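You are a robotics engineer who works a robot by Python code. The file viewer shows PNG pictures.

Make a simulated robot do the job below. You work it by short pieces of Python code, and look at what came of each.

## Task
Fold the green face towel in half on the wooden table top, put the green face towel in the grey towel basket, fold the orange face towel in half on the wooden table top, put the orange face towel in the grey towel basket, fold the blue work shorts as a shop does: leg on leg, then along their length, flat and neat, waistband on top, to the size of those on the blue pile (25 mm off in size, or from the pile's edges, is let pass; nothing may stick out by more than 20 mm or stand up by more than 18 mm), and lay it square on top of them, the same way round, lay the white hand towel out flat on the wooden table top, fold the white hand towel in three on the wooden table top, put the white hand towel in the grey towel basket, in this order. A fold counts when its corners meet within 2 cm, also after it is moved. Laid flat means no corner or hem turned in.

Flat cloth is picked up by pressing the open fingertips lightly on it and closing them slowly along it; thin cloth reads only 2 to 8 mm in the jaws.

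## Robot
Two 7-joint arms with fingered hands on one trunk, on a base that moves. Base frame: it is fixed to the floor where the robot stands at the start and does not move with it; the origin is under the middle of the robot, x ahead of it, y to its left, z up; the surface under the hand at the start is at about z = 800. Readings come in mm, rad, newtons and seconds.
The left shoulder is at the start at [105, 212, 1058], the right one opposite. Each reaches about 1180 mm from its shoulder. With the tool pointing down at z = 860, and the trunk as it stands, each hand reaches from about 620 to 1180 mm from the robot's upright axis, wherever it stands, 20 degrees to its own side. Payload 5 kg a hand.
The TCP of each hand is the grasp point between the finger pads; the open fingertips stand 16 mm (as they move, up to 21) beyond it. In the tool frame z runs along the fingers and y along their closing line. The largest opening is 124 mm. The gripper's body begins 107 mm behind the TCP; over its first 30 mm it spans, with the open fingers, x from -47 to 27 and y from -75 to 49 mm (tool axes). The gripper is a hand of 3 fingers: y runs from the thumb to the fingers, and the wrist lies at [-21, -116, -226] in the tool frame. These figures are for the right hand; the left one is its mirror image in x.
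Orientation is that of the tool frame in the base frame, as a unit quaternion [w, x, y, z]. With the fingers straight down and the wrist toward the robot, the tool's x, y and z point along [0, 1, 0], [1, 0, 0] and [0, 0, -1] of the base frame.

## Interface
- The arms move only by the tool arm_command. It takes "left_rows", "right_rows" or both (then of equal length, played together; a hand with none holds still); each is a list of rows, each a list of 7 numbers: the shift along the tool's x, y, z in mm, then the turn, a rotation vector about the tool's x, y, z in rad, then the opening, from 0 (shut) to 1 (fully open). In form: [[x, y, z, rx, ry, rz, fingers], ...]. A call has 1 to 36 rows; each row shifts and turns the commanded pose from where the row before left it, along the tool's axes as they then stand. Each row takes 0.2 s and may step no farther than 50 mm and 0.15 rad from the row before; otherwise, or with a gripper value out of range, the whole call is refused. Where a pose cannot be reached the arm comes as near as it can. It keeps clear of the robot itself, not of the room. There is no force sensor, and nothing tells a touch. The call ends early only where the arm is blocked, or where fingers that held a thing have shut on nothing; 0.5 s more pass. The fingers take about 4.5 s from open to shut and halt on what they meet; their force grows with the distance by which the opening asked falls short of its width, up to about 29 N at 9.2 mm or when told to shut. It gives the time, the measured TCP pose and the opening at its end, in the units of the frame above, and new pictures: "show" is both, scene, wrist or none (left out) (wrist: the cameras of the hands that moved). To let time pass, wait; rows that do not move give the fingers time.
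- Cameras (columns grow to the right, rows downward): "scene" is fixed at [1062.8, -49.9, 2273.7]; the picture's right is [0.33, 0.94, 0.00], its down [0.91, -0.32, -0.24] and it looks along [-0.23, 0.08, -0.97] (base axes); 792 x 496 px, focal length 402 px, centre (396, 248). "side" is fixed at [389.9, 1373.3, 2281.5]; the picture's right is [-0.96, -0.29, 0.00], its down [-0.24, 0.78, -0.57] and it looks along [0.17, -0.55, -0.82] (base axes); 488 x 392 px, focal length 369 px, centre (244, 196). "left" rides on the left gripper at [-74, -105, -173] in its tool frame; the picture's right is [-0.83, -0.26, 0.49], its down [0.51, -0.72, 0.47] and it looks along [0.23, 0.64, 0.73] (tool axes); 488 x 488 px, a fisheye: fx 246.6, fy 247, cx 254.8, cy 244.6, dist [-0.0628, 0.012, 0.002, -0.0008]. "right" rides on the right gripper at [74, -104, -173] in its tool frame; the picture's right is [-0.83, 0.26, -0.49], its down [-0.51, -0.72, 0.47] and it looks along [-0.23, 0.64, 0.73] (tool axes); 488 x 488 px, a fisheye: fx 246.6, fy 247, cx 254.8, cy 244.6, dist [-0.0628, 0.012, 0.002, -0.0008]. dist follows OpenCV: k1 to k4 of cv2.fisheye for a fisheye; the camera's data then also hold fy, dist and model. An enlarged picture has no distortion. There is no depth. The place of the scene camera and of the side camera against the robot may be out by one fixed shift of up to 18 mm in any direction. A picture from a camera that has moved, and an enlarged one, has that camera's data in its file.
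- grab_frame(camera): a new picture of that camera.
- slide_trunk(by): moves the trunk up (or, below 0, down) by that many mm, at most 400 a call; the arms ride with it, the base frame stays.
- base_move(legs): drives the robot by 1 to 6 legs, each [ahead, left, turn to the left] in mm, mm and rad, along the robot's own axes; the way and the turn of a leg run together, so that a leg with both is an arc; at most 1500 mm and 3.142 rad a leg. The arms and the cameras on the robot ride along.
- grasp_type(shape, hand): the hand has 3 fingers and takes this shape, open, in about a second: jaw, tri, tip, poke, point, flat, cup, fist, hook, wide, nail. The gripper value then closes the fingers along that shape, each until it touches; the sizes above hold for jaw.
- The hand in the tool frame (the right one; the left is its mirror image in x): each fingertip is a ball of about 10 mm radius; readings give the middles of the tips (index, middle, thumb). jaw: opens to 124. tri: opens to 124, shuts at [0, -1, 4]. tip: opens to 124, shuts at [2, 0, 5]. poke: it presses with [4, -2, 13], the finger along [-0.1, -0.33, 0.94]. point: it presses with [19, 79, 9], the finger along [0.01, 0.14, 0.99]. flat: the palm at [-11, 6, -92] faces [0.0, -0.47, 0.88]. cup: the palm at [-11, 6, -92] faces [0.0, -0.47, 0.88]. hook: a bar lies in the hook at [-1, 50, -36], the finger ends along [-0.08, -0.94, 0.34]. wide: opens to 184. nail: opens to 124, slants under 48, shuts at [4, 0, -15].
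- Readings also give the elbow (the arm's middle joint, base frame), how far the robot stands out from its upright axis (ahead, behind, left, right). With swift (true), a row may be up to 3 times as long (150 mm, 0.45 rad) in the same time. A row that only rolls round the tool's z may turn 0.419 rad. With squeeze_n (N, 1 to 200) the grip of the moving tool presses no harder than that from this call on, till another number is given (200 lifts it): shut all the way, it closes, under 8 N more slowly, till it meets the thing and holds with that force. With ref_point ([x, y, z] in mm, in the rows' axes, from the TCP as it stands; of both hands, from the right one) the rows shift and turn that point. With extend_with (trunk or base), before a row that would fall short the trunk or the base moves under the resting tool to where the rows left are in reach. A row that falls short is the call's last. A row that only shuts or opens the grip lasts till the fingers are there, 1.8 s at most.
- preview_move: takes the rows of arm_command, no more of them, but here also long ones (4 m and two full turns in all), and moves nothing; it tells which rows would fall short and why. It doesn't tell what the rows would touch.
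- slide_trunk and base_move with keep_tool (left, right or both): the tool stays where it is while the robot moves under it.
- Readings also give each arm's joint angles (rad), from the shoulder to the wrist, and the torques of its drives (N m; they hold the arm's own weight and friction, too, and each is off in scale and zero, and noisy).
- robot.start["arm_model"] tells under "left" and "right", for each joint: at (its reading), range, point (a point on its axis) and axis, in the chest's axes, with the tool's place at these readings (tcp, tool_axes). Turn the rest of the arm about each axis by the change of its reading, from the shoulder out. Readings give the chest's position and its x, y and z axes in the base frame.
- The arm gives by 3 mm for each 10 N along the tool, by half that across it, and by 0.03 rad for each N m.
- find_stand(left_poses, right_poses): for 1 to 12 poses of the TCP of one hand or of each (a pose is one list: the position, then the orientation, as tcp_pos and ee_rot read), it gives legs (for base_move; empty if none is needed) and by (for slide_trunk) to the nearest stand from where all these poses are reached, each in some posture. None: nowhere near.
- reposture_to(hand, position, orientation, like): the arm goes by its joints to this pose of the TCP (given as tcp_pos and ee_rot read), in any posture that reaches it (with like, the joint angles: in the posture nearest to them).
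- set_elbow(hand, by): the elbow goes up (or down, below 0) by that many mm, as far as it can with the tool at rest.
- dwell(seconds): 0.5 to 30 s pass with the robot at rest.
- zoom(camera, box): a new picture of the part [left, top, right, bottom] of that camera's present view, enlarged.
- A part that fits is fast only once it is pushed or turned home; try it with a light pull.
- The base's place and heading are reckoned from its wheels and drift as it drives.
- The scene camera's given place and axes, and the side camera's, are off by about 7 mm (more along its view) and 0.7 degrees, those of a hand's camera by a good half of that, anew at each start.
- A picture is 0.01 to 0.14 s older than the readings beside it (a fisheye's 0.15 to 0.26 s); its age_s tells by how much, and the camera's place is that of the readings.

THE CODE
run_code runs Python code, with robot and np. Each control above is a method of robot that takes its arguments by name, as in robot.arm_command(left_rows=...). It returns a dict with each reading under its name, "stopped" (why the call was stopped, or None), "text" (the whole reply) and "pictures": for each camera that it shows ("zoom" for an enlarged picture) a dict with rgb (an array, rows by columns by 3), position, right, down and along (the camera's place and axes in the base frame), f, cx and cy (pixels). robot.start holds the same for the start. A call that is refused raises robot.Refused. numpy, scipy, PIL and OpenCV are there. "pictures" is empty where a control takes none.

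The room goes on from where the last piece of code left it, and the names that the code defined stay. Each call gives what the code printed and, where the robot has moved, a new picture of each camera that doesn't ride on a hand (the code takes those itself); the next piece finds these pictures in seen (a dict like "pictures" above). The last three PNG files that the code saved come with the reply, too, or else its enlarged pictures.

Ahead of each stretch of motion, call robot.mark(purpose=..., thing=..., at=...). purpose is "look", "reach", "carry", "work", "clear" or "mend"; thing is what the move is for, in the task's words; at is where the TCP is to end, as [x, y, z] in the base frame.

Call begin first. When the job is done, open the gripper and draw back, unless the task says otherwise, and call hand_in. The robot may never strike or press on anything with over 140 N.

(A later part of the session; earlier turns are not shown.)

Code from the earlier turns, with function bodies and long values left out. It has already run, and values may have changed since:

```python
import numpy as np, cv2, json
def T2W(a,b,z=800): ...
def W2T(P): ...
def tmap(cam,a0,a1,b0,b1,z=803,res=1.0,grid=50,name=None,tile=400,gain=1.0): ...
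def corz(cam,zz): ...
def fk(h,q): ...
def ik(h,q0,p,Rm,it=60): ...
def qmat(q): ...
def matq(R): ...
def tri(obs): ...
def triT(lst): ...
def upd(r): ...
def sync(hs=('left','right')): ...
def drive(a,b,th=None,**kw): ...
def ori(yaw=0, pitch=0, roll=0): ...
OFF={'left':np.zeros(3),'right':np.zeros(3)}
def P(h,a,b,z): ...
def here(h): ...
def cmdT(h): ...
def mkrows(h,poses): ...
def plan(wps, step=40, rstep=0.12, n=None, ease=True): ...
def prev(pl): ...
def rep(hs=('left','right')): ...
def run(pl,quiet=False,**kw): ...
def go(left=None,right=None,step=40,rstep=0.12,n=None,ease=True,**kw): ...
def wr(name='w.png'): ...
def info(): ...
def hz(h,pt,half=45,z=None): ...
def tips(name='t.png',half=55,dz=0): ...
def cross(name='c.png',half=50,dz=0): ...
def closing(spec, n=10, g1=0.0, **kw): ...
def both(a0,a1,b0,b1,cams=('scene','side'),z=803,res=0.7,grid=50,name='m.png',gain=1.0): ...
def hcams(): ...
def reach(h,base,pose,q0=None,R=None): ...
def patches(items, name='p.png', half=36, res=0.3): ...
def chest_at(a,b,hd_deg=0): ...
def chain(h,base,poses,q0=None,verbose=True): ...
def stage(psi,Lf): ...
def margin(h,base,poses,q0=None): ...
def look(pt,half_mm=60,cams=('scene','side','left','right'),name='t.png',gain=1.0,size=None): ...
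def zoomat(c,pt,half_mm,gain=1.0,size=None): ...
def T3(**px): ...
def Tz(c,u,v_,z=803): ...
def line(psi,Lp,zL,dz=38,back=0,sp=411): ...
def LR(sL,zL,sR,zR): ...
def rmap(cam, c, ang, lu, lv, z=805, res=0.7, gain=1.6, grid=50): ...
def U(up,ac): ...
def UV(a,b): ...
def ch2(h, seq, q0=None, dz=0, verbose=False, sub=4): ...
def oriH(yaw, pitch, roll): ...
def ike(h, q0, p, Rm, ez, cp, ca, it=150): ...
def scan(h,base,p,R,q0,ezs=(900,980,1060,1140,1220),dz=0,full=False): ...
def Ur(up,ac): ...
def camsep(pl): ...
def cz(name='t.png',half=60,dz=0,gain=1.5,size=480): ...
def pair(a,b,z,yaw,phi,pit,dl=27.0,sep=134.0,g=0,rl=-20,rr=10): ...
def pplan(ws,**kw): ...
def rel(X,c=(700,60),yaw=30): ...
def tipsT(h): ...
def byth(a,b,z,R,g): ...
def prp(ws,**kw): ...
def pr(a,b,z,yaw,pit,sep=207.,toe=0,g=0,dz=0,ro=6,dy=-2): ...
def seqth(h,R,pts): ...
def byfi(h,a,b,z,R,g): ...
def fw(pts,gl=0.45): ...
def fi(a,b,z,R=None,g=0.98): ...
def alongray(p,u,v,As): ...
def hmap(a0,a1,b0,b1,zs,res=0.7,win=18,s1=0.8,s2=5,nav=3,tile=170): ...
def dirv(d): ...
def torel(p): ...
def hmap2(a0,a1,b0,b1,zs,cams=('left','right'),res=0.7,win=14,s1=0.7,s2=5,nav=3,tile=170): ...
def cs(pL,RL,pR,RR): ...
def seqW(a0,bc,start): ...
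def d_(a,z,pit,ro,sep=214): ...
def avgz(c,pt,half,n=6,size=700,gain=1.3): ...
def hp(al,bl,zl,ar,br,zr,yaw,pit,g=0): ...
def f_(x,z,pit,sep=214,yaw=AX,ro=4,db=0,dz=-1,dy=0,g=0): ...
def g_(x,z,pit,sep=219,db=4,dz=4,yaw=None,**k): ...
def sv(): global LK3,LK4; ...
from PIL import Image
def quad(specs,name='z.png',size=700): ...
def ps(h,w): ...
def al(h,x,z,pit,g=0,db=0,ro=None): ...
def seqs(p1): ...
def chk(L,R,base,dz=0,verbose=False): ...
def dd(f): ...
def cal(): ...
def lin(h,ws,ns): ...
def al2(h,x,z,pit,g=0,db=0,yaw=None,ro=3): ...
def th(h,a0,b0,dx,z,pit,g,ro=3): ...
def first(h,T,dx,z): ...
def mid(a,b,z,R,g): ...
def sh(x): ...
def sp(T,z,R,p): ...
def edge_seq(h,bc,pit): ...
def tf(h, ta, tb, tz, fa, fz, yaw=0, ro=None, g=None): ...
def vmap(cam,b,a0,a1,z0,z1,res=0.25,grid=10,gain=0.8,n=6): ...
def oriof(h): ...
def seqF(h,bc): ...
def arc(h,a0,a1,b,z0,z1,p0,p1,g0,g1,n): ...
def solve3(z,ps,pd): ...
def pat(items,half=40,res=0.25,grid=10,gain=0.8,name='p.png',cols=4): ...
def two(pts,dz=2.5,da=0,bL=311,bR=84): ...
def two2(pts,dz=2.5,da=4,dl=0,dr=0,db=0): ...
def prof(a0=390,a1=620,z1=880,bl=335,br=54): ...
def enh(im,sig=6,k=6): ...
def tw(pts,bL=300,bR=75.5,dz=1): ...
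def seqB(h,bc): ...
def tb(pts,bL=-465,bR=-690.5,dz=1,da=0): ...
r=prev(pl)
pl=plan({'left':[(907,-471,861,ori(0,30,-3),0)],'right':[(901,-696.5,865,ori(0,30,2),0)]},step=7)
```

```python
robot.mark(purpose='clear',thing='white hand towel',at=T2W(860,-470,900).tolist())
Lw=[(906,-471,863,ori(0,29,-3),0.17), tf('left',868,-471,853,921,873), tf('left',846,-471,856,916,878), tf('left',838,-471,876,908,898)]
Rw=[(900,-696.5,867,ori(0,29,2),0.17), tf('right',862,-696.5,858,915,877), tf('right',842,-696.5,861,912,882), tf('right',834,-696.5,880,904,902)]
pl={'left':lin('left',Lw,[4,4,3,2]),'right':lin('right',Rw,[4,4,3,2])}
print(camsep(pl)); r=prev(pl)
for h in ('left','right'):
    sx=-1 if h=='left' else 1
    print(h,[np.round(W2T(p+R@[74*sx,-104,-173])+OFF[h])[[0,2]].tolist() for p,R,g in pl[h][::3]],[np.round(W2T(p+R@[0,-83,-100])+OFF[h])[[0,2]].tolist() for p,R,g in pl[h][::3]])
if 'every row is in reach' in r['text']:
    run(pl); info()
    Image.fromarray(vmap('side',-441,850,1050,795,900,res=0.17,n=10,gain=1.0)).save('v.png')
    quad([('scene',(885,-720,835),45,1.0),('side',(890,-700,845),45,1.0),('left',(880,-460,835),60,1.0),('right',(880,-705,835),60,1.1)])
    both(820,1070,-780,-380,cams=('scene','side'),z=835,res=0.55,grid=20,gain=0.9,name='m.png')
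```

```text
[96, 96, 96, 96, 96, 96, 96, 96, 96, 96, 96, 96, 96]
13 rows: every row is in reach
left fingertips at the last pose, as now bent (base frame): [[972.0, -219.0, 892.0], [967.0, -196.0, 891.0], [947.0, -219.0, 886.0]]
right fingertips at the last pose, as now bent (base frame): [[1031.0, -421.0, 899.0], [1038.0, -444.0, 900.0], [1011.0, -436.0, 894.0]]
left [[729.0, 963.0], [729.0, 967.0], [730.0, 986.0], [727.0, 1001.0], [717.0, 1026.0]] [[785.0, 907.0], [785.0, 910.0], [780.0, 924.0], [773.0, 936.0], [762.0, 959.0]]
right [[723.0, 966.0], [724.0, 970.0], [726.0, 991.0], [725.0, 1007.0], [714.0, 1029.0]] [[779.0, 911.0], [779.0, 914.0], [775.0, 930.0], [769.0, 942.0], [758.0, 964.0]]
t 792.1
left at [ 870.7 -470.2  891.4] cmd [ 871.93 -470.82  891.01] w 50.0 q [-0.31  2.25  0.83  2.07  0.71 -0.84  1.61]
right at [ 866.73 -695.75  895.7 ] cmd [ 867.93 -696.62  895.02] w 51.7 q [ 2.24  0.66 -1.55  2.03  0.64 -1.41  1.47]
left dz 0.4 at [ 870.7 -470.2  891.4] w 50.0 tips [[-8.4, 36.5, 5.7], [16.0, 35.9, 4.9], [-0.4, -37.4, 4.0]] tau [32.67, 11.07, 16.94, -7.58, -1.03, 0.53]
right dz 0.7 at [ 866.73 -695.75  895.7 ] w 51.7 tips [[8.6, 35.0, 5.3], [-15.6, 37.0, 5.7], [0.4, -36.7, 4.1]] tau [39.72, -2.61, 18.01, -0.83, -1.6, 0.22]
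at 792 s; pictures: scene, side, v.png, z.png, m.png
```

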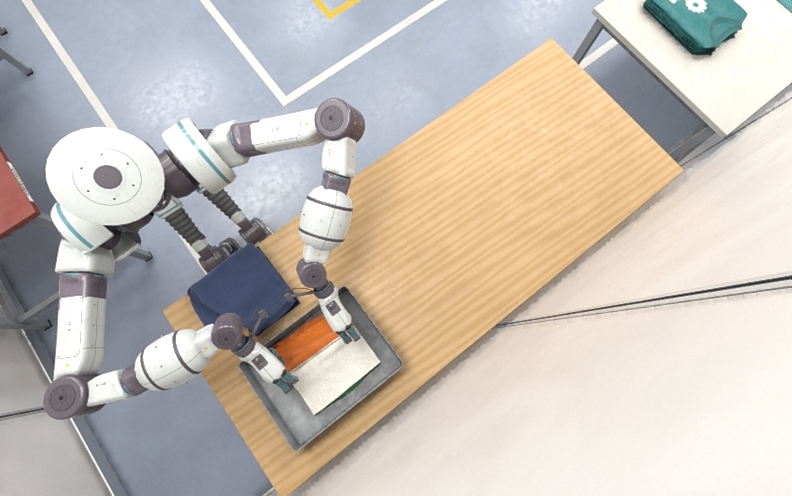

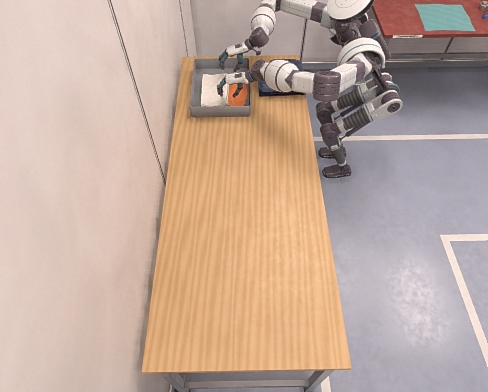

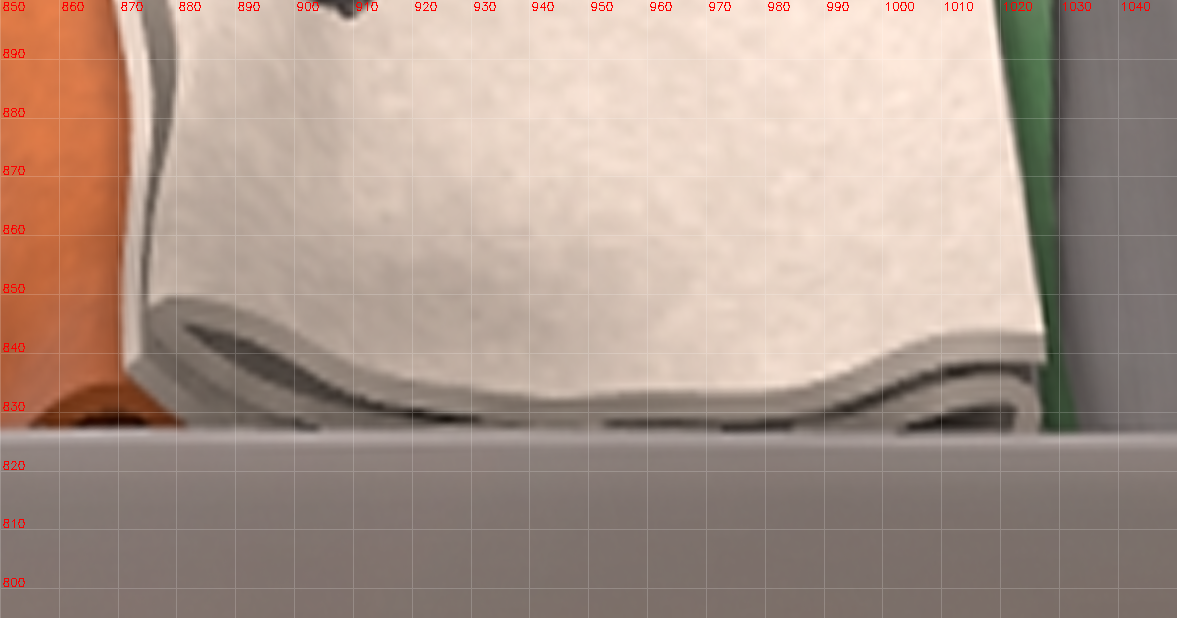

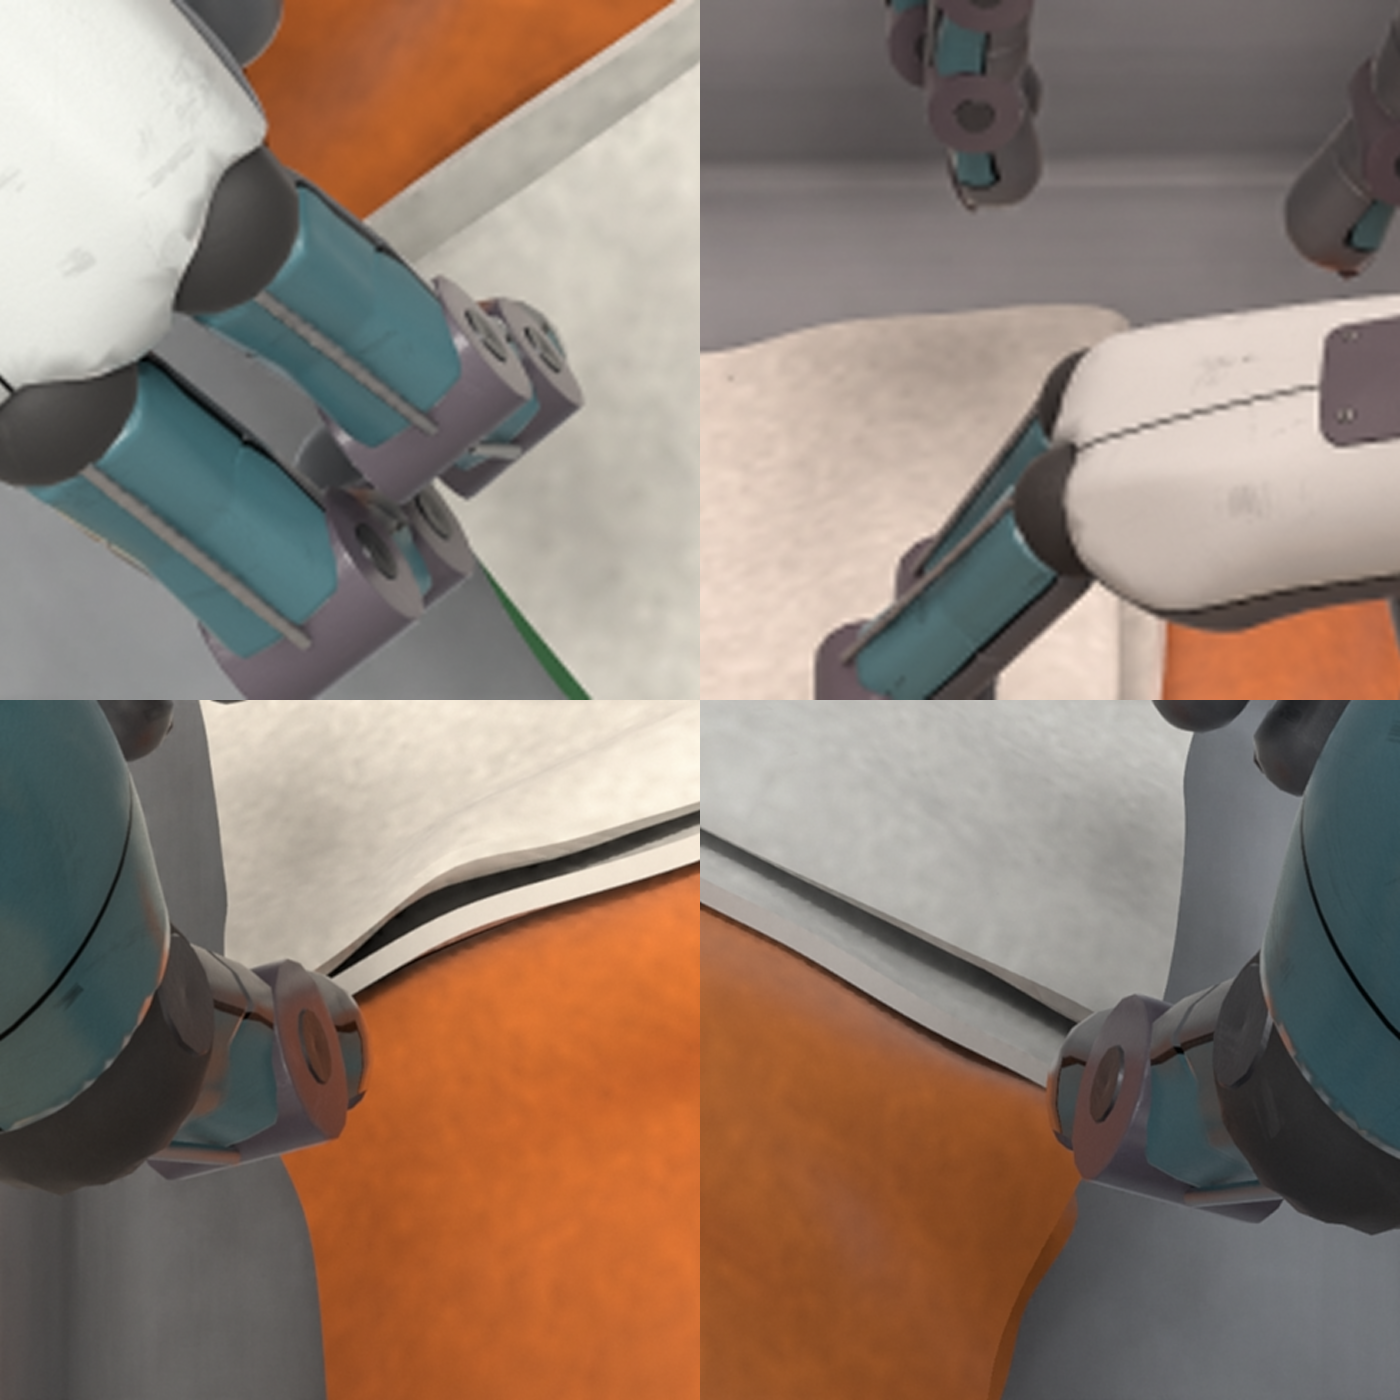

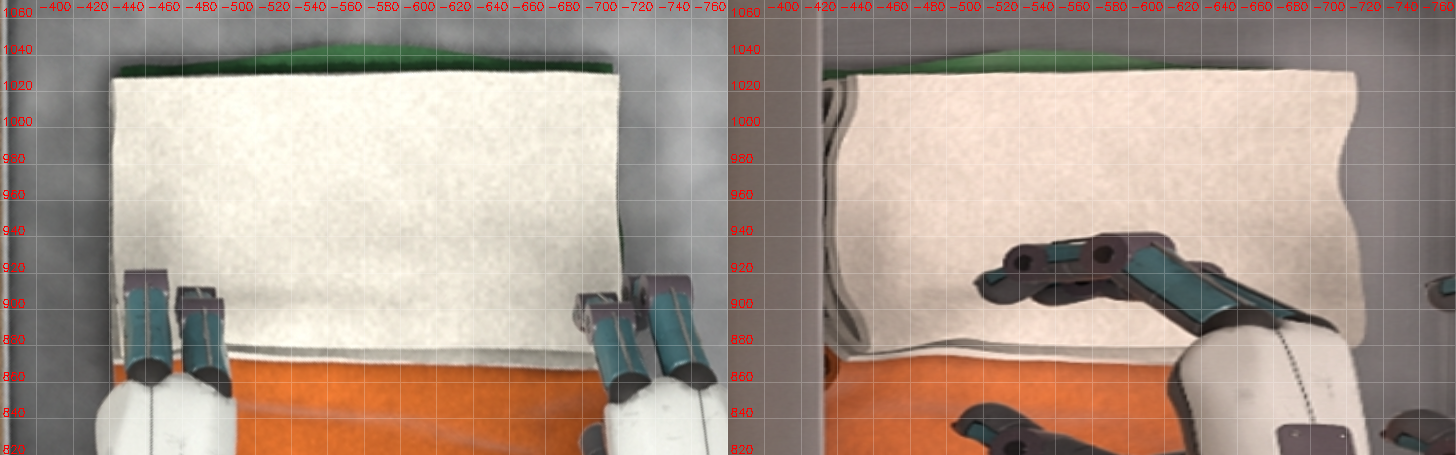

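```python
robot.mark(purpose='clear',thing='white hand towel',at=T2W(745,-440,1060).tolist())
pl=plan({'left':[(845,-465,960,ori(0,16,-3),0.6),(745,-440,1060,ori(0,15,-3),0.9)],'right':[(842,-702,962,ori(0,16,2),0.6),(745,-740,1060,ori(0,15,2),0.9)]},step=24)
print(min(camsep(pl))); r=prev(pl)
if 'every row is in reach' in r['text']:
    run(pl); upd(robot.dwell(seconds=1.0)); info()
    both(720,1100,-830,-370,cams=('scene','side'),z=835,res=0.64,grid=20,gain=0.9,name='m.png')
    pat([(c,a,b,838) for a,b in ((875,-445),(875,-718),(1028,-445),(1028,-718)) for c in ('scene','side')],half=32,res=0.19,gain=0.95)
    quad([('left',(900,-450,835),90,1.0),('right',(900,-715,835),90,1.1),('right',(950,-445,830),110,1.1),('left',(950,-715,830),110,1.0)])
```

```text
97
12 rows: every row is in reach
left fingertips at the last pose, as now bent (base frame): [[864.0, -222.0, 1065.0], [857.0, -198.0, 1064.0], [794.0, -234.0, 1047.0]]
right fingertips at the last pose, as now bent (base frame): [[948.0, -492.0, 1070.0], [956.0, -515.0, 1070.0], [884.0, -522.0, 1052.0]]
t 794.9
left at [ 743.92 -439.71 1060.2 ] cmd [ 745. -440. 1060.] w 110.7 q [ 0.15  2.06  0.82  2.26  1.24 -1.01  1.25]
right at [ 743.38 -739.14 1060.7 ] cmd [ 745. -740. 1060.] w 109.9 q [ 2.48  0.77 -1.36  2.24  1.05 -1.63  1.42]
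left dz 0.2 at [ 743.95 -439.3  1060.2 ] w 114.0 tips [[-8.5, 66.1, 4.0], [15.3, 65.4, 4.9], [-0.4, -67.2, 4.5]] tau [21.59, 19.04, 15.6, -12.17, -1.12, 1.24]
right dz 0.6 at [ 743.76 -738.94 1060.6 ] w 113.0 tips [[9.1, 64.9, 5.3], [-15.9, 64.8, 5.4], [0.6, -67.1, 3.0]] tau [32.5, -3.81, 15.43, -6.21, -1.73, 0.56]
at 796 s; pictures: scene, side, m.png, p.png, z.png
```

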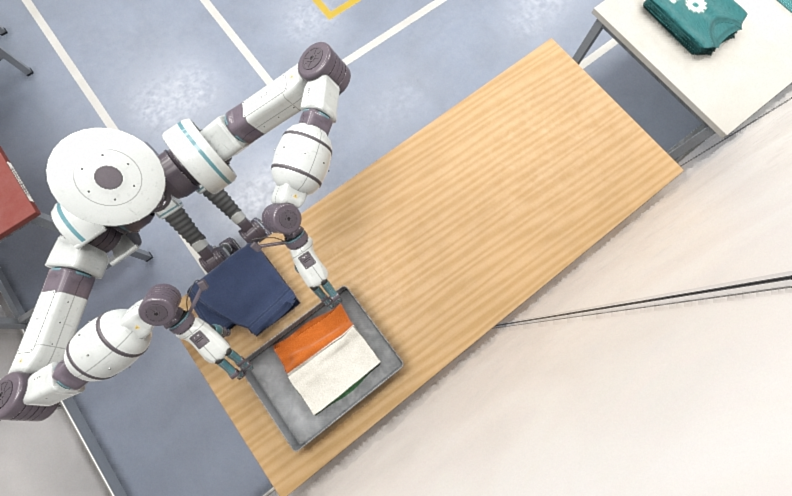

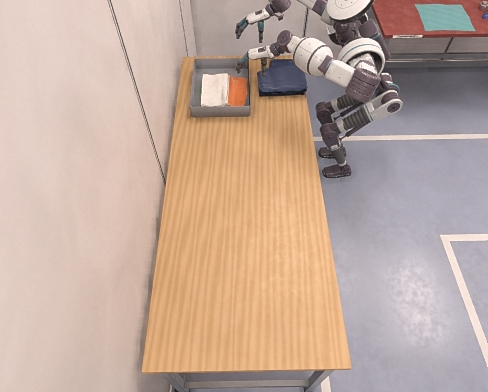

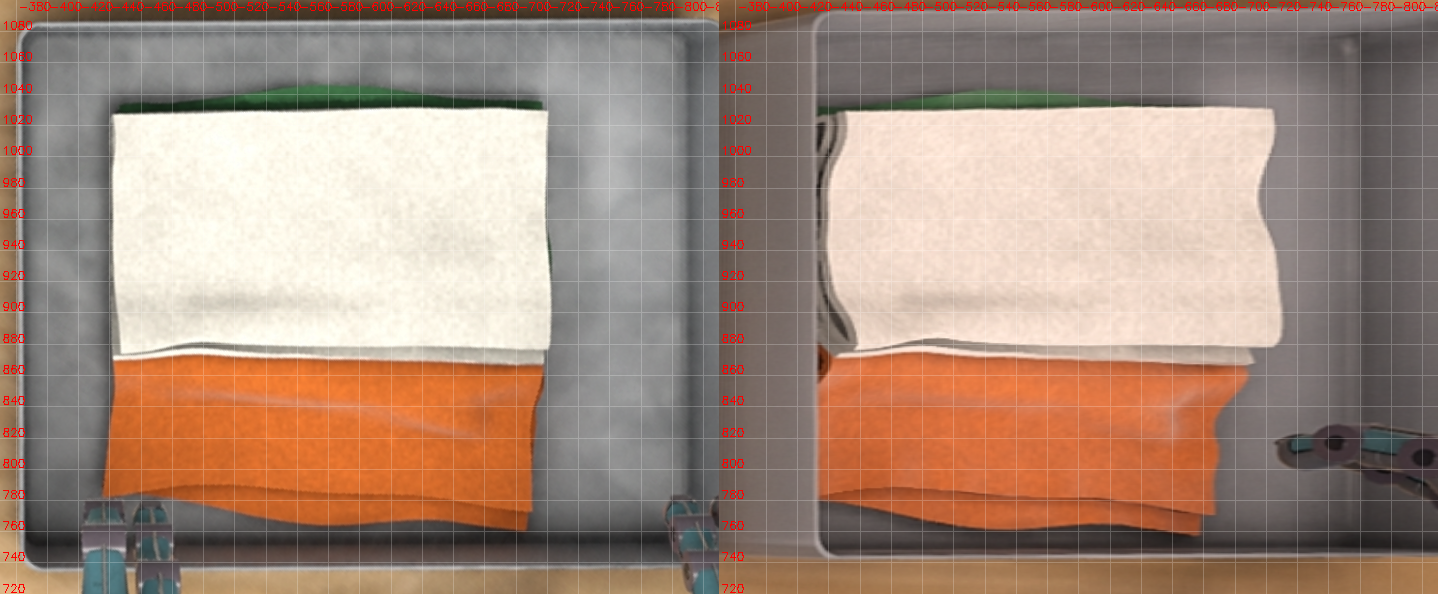

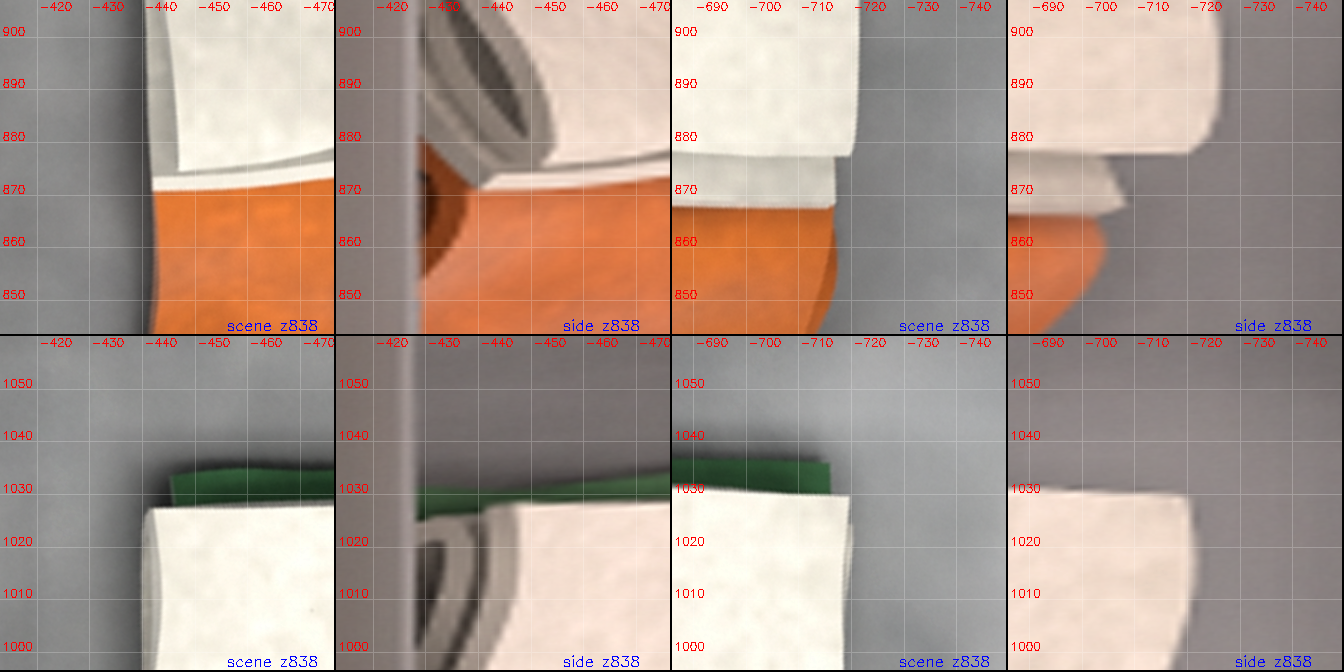

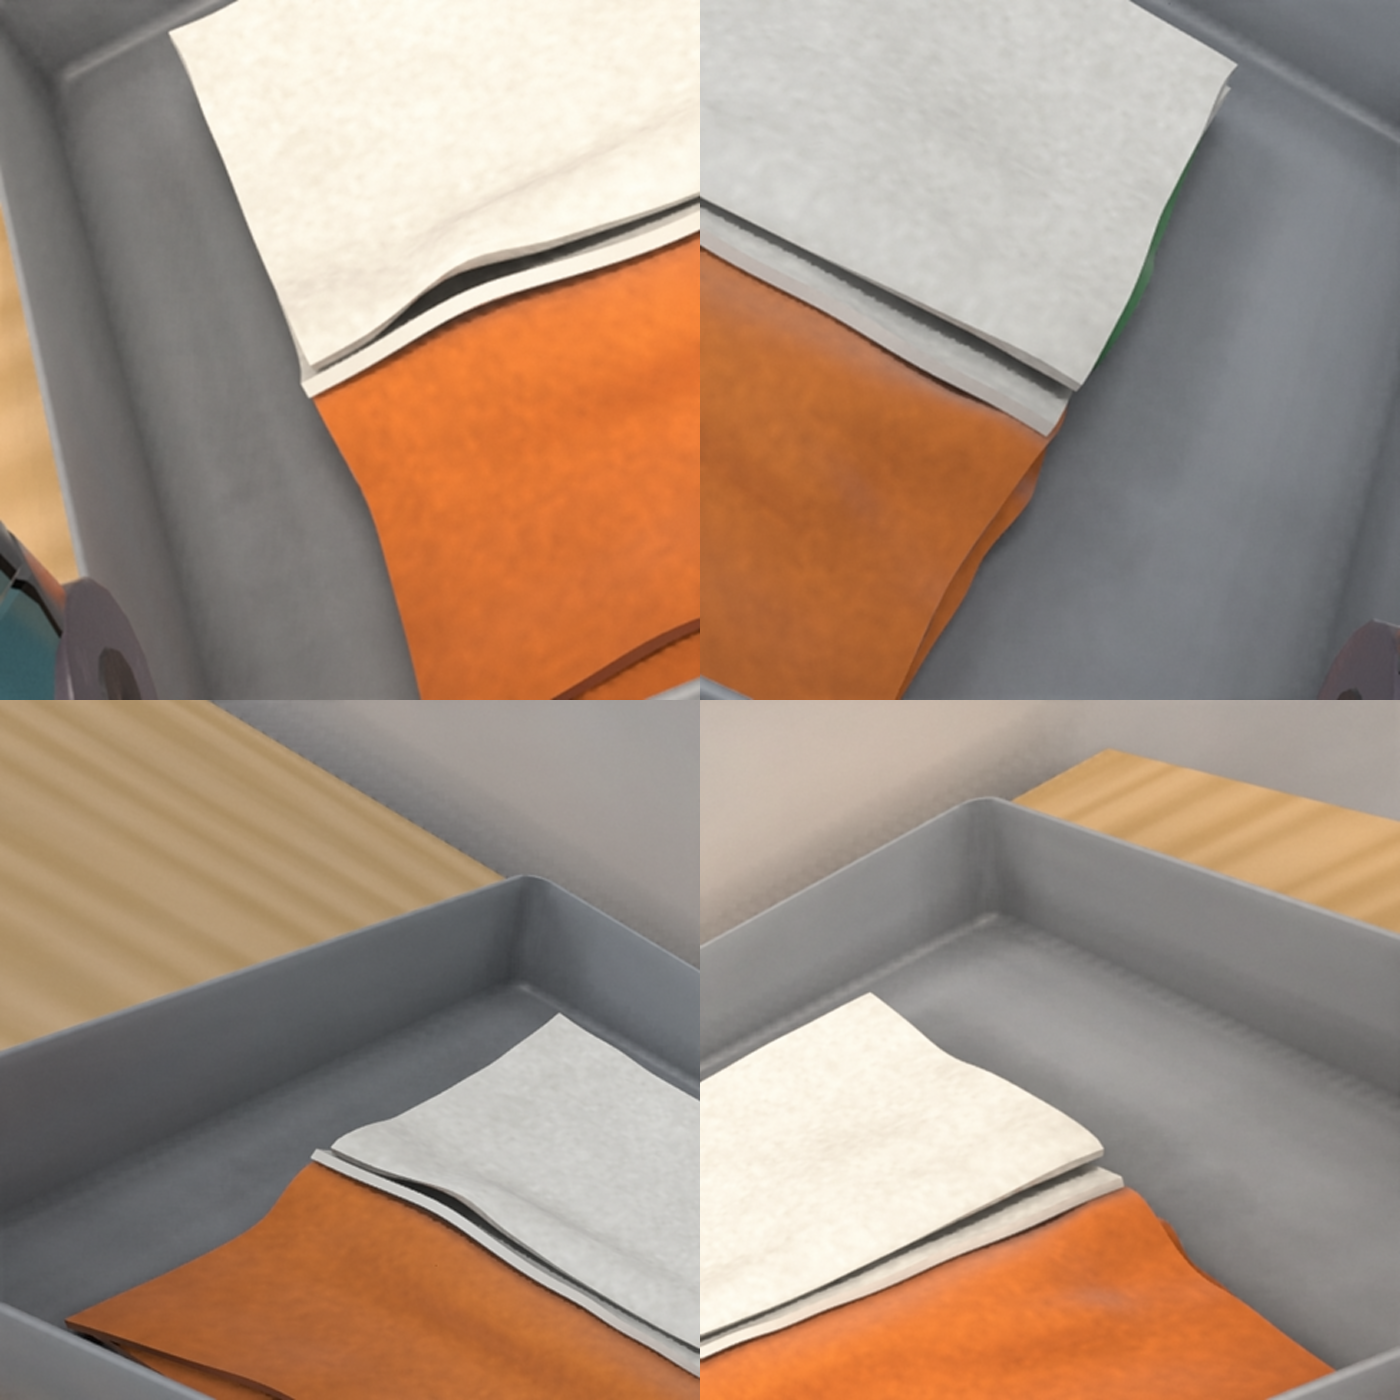

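```python
both(360,760,-920,-490,cams=('scene','side'),z=850,res=0.62,grid=50,gain=1.7,name='m.png')
quad([('side',(550,-560,835),170,1.8),('scene',(550,-700,850),230,1.8)])
```

```text
at 796 s; pictures: m.png, z.png
```

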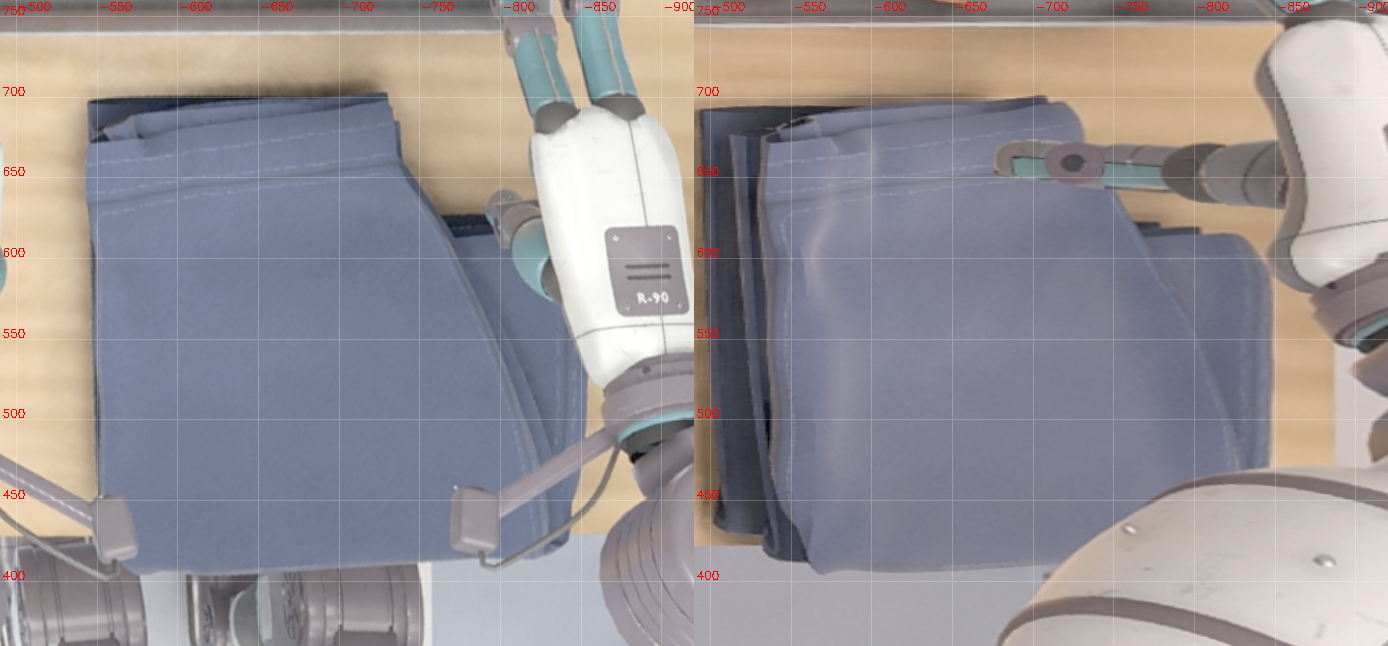

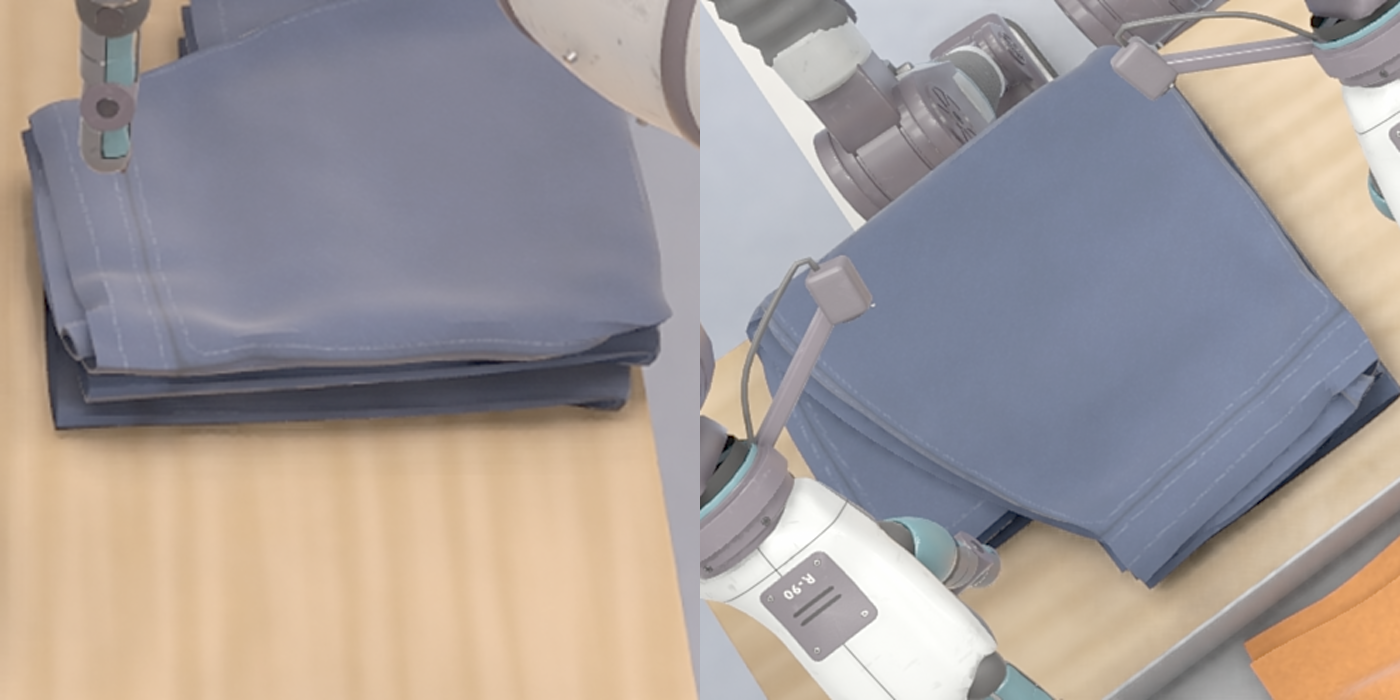

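Request:
hand_in()

```text
Handed in.
```

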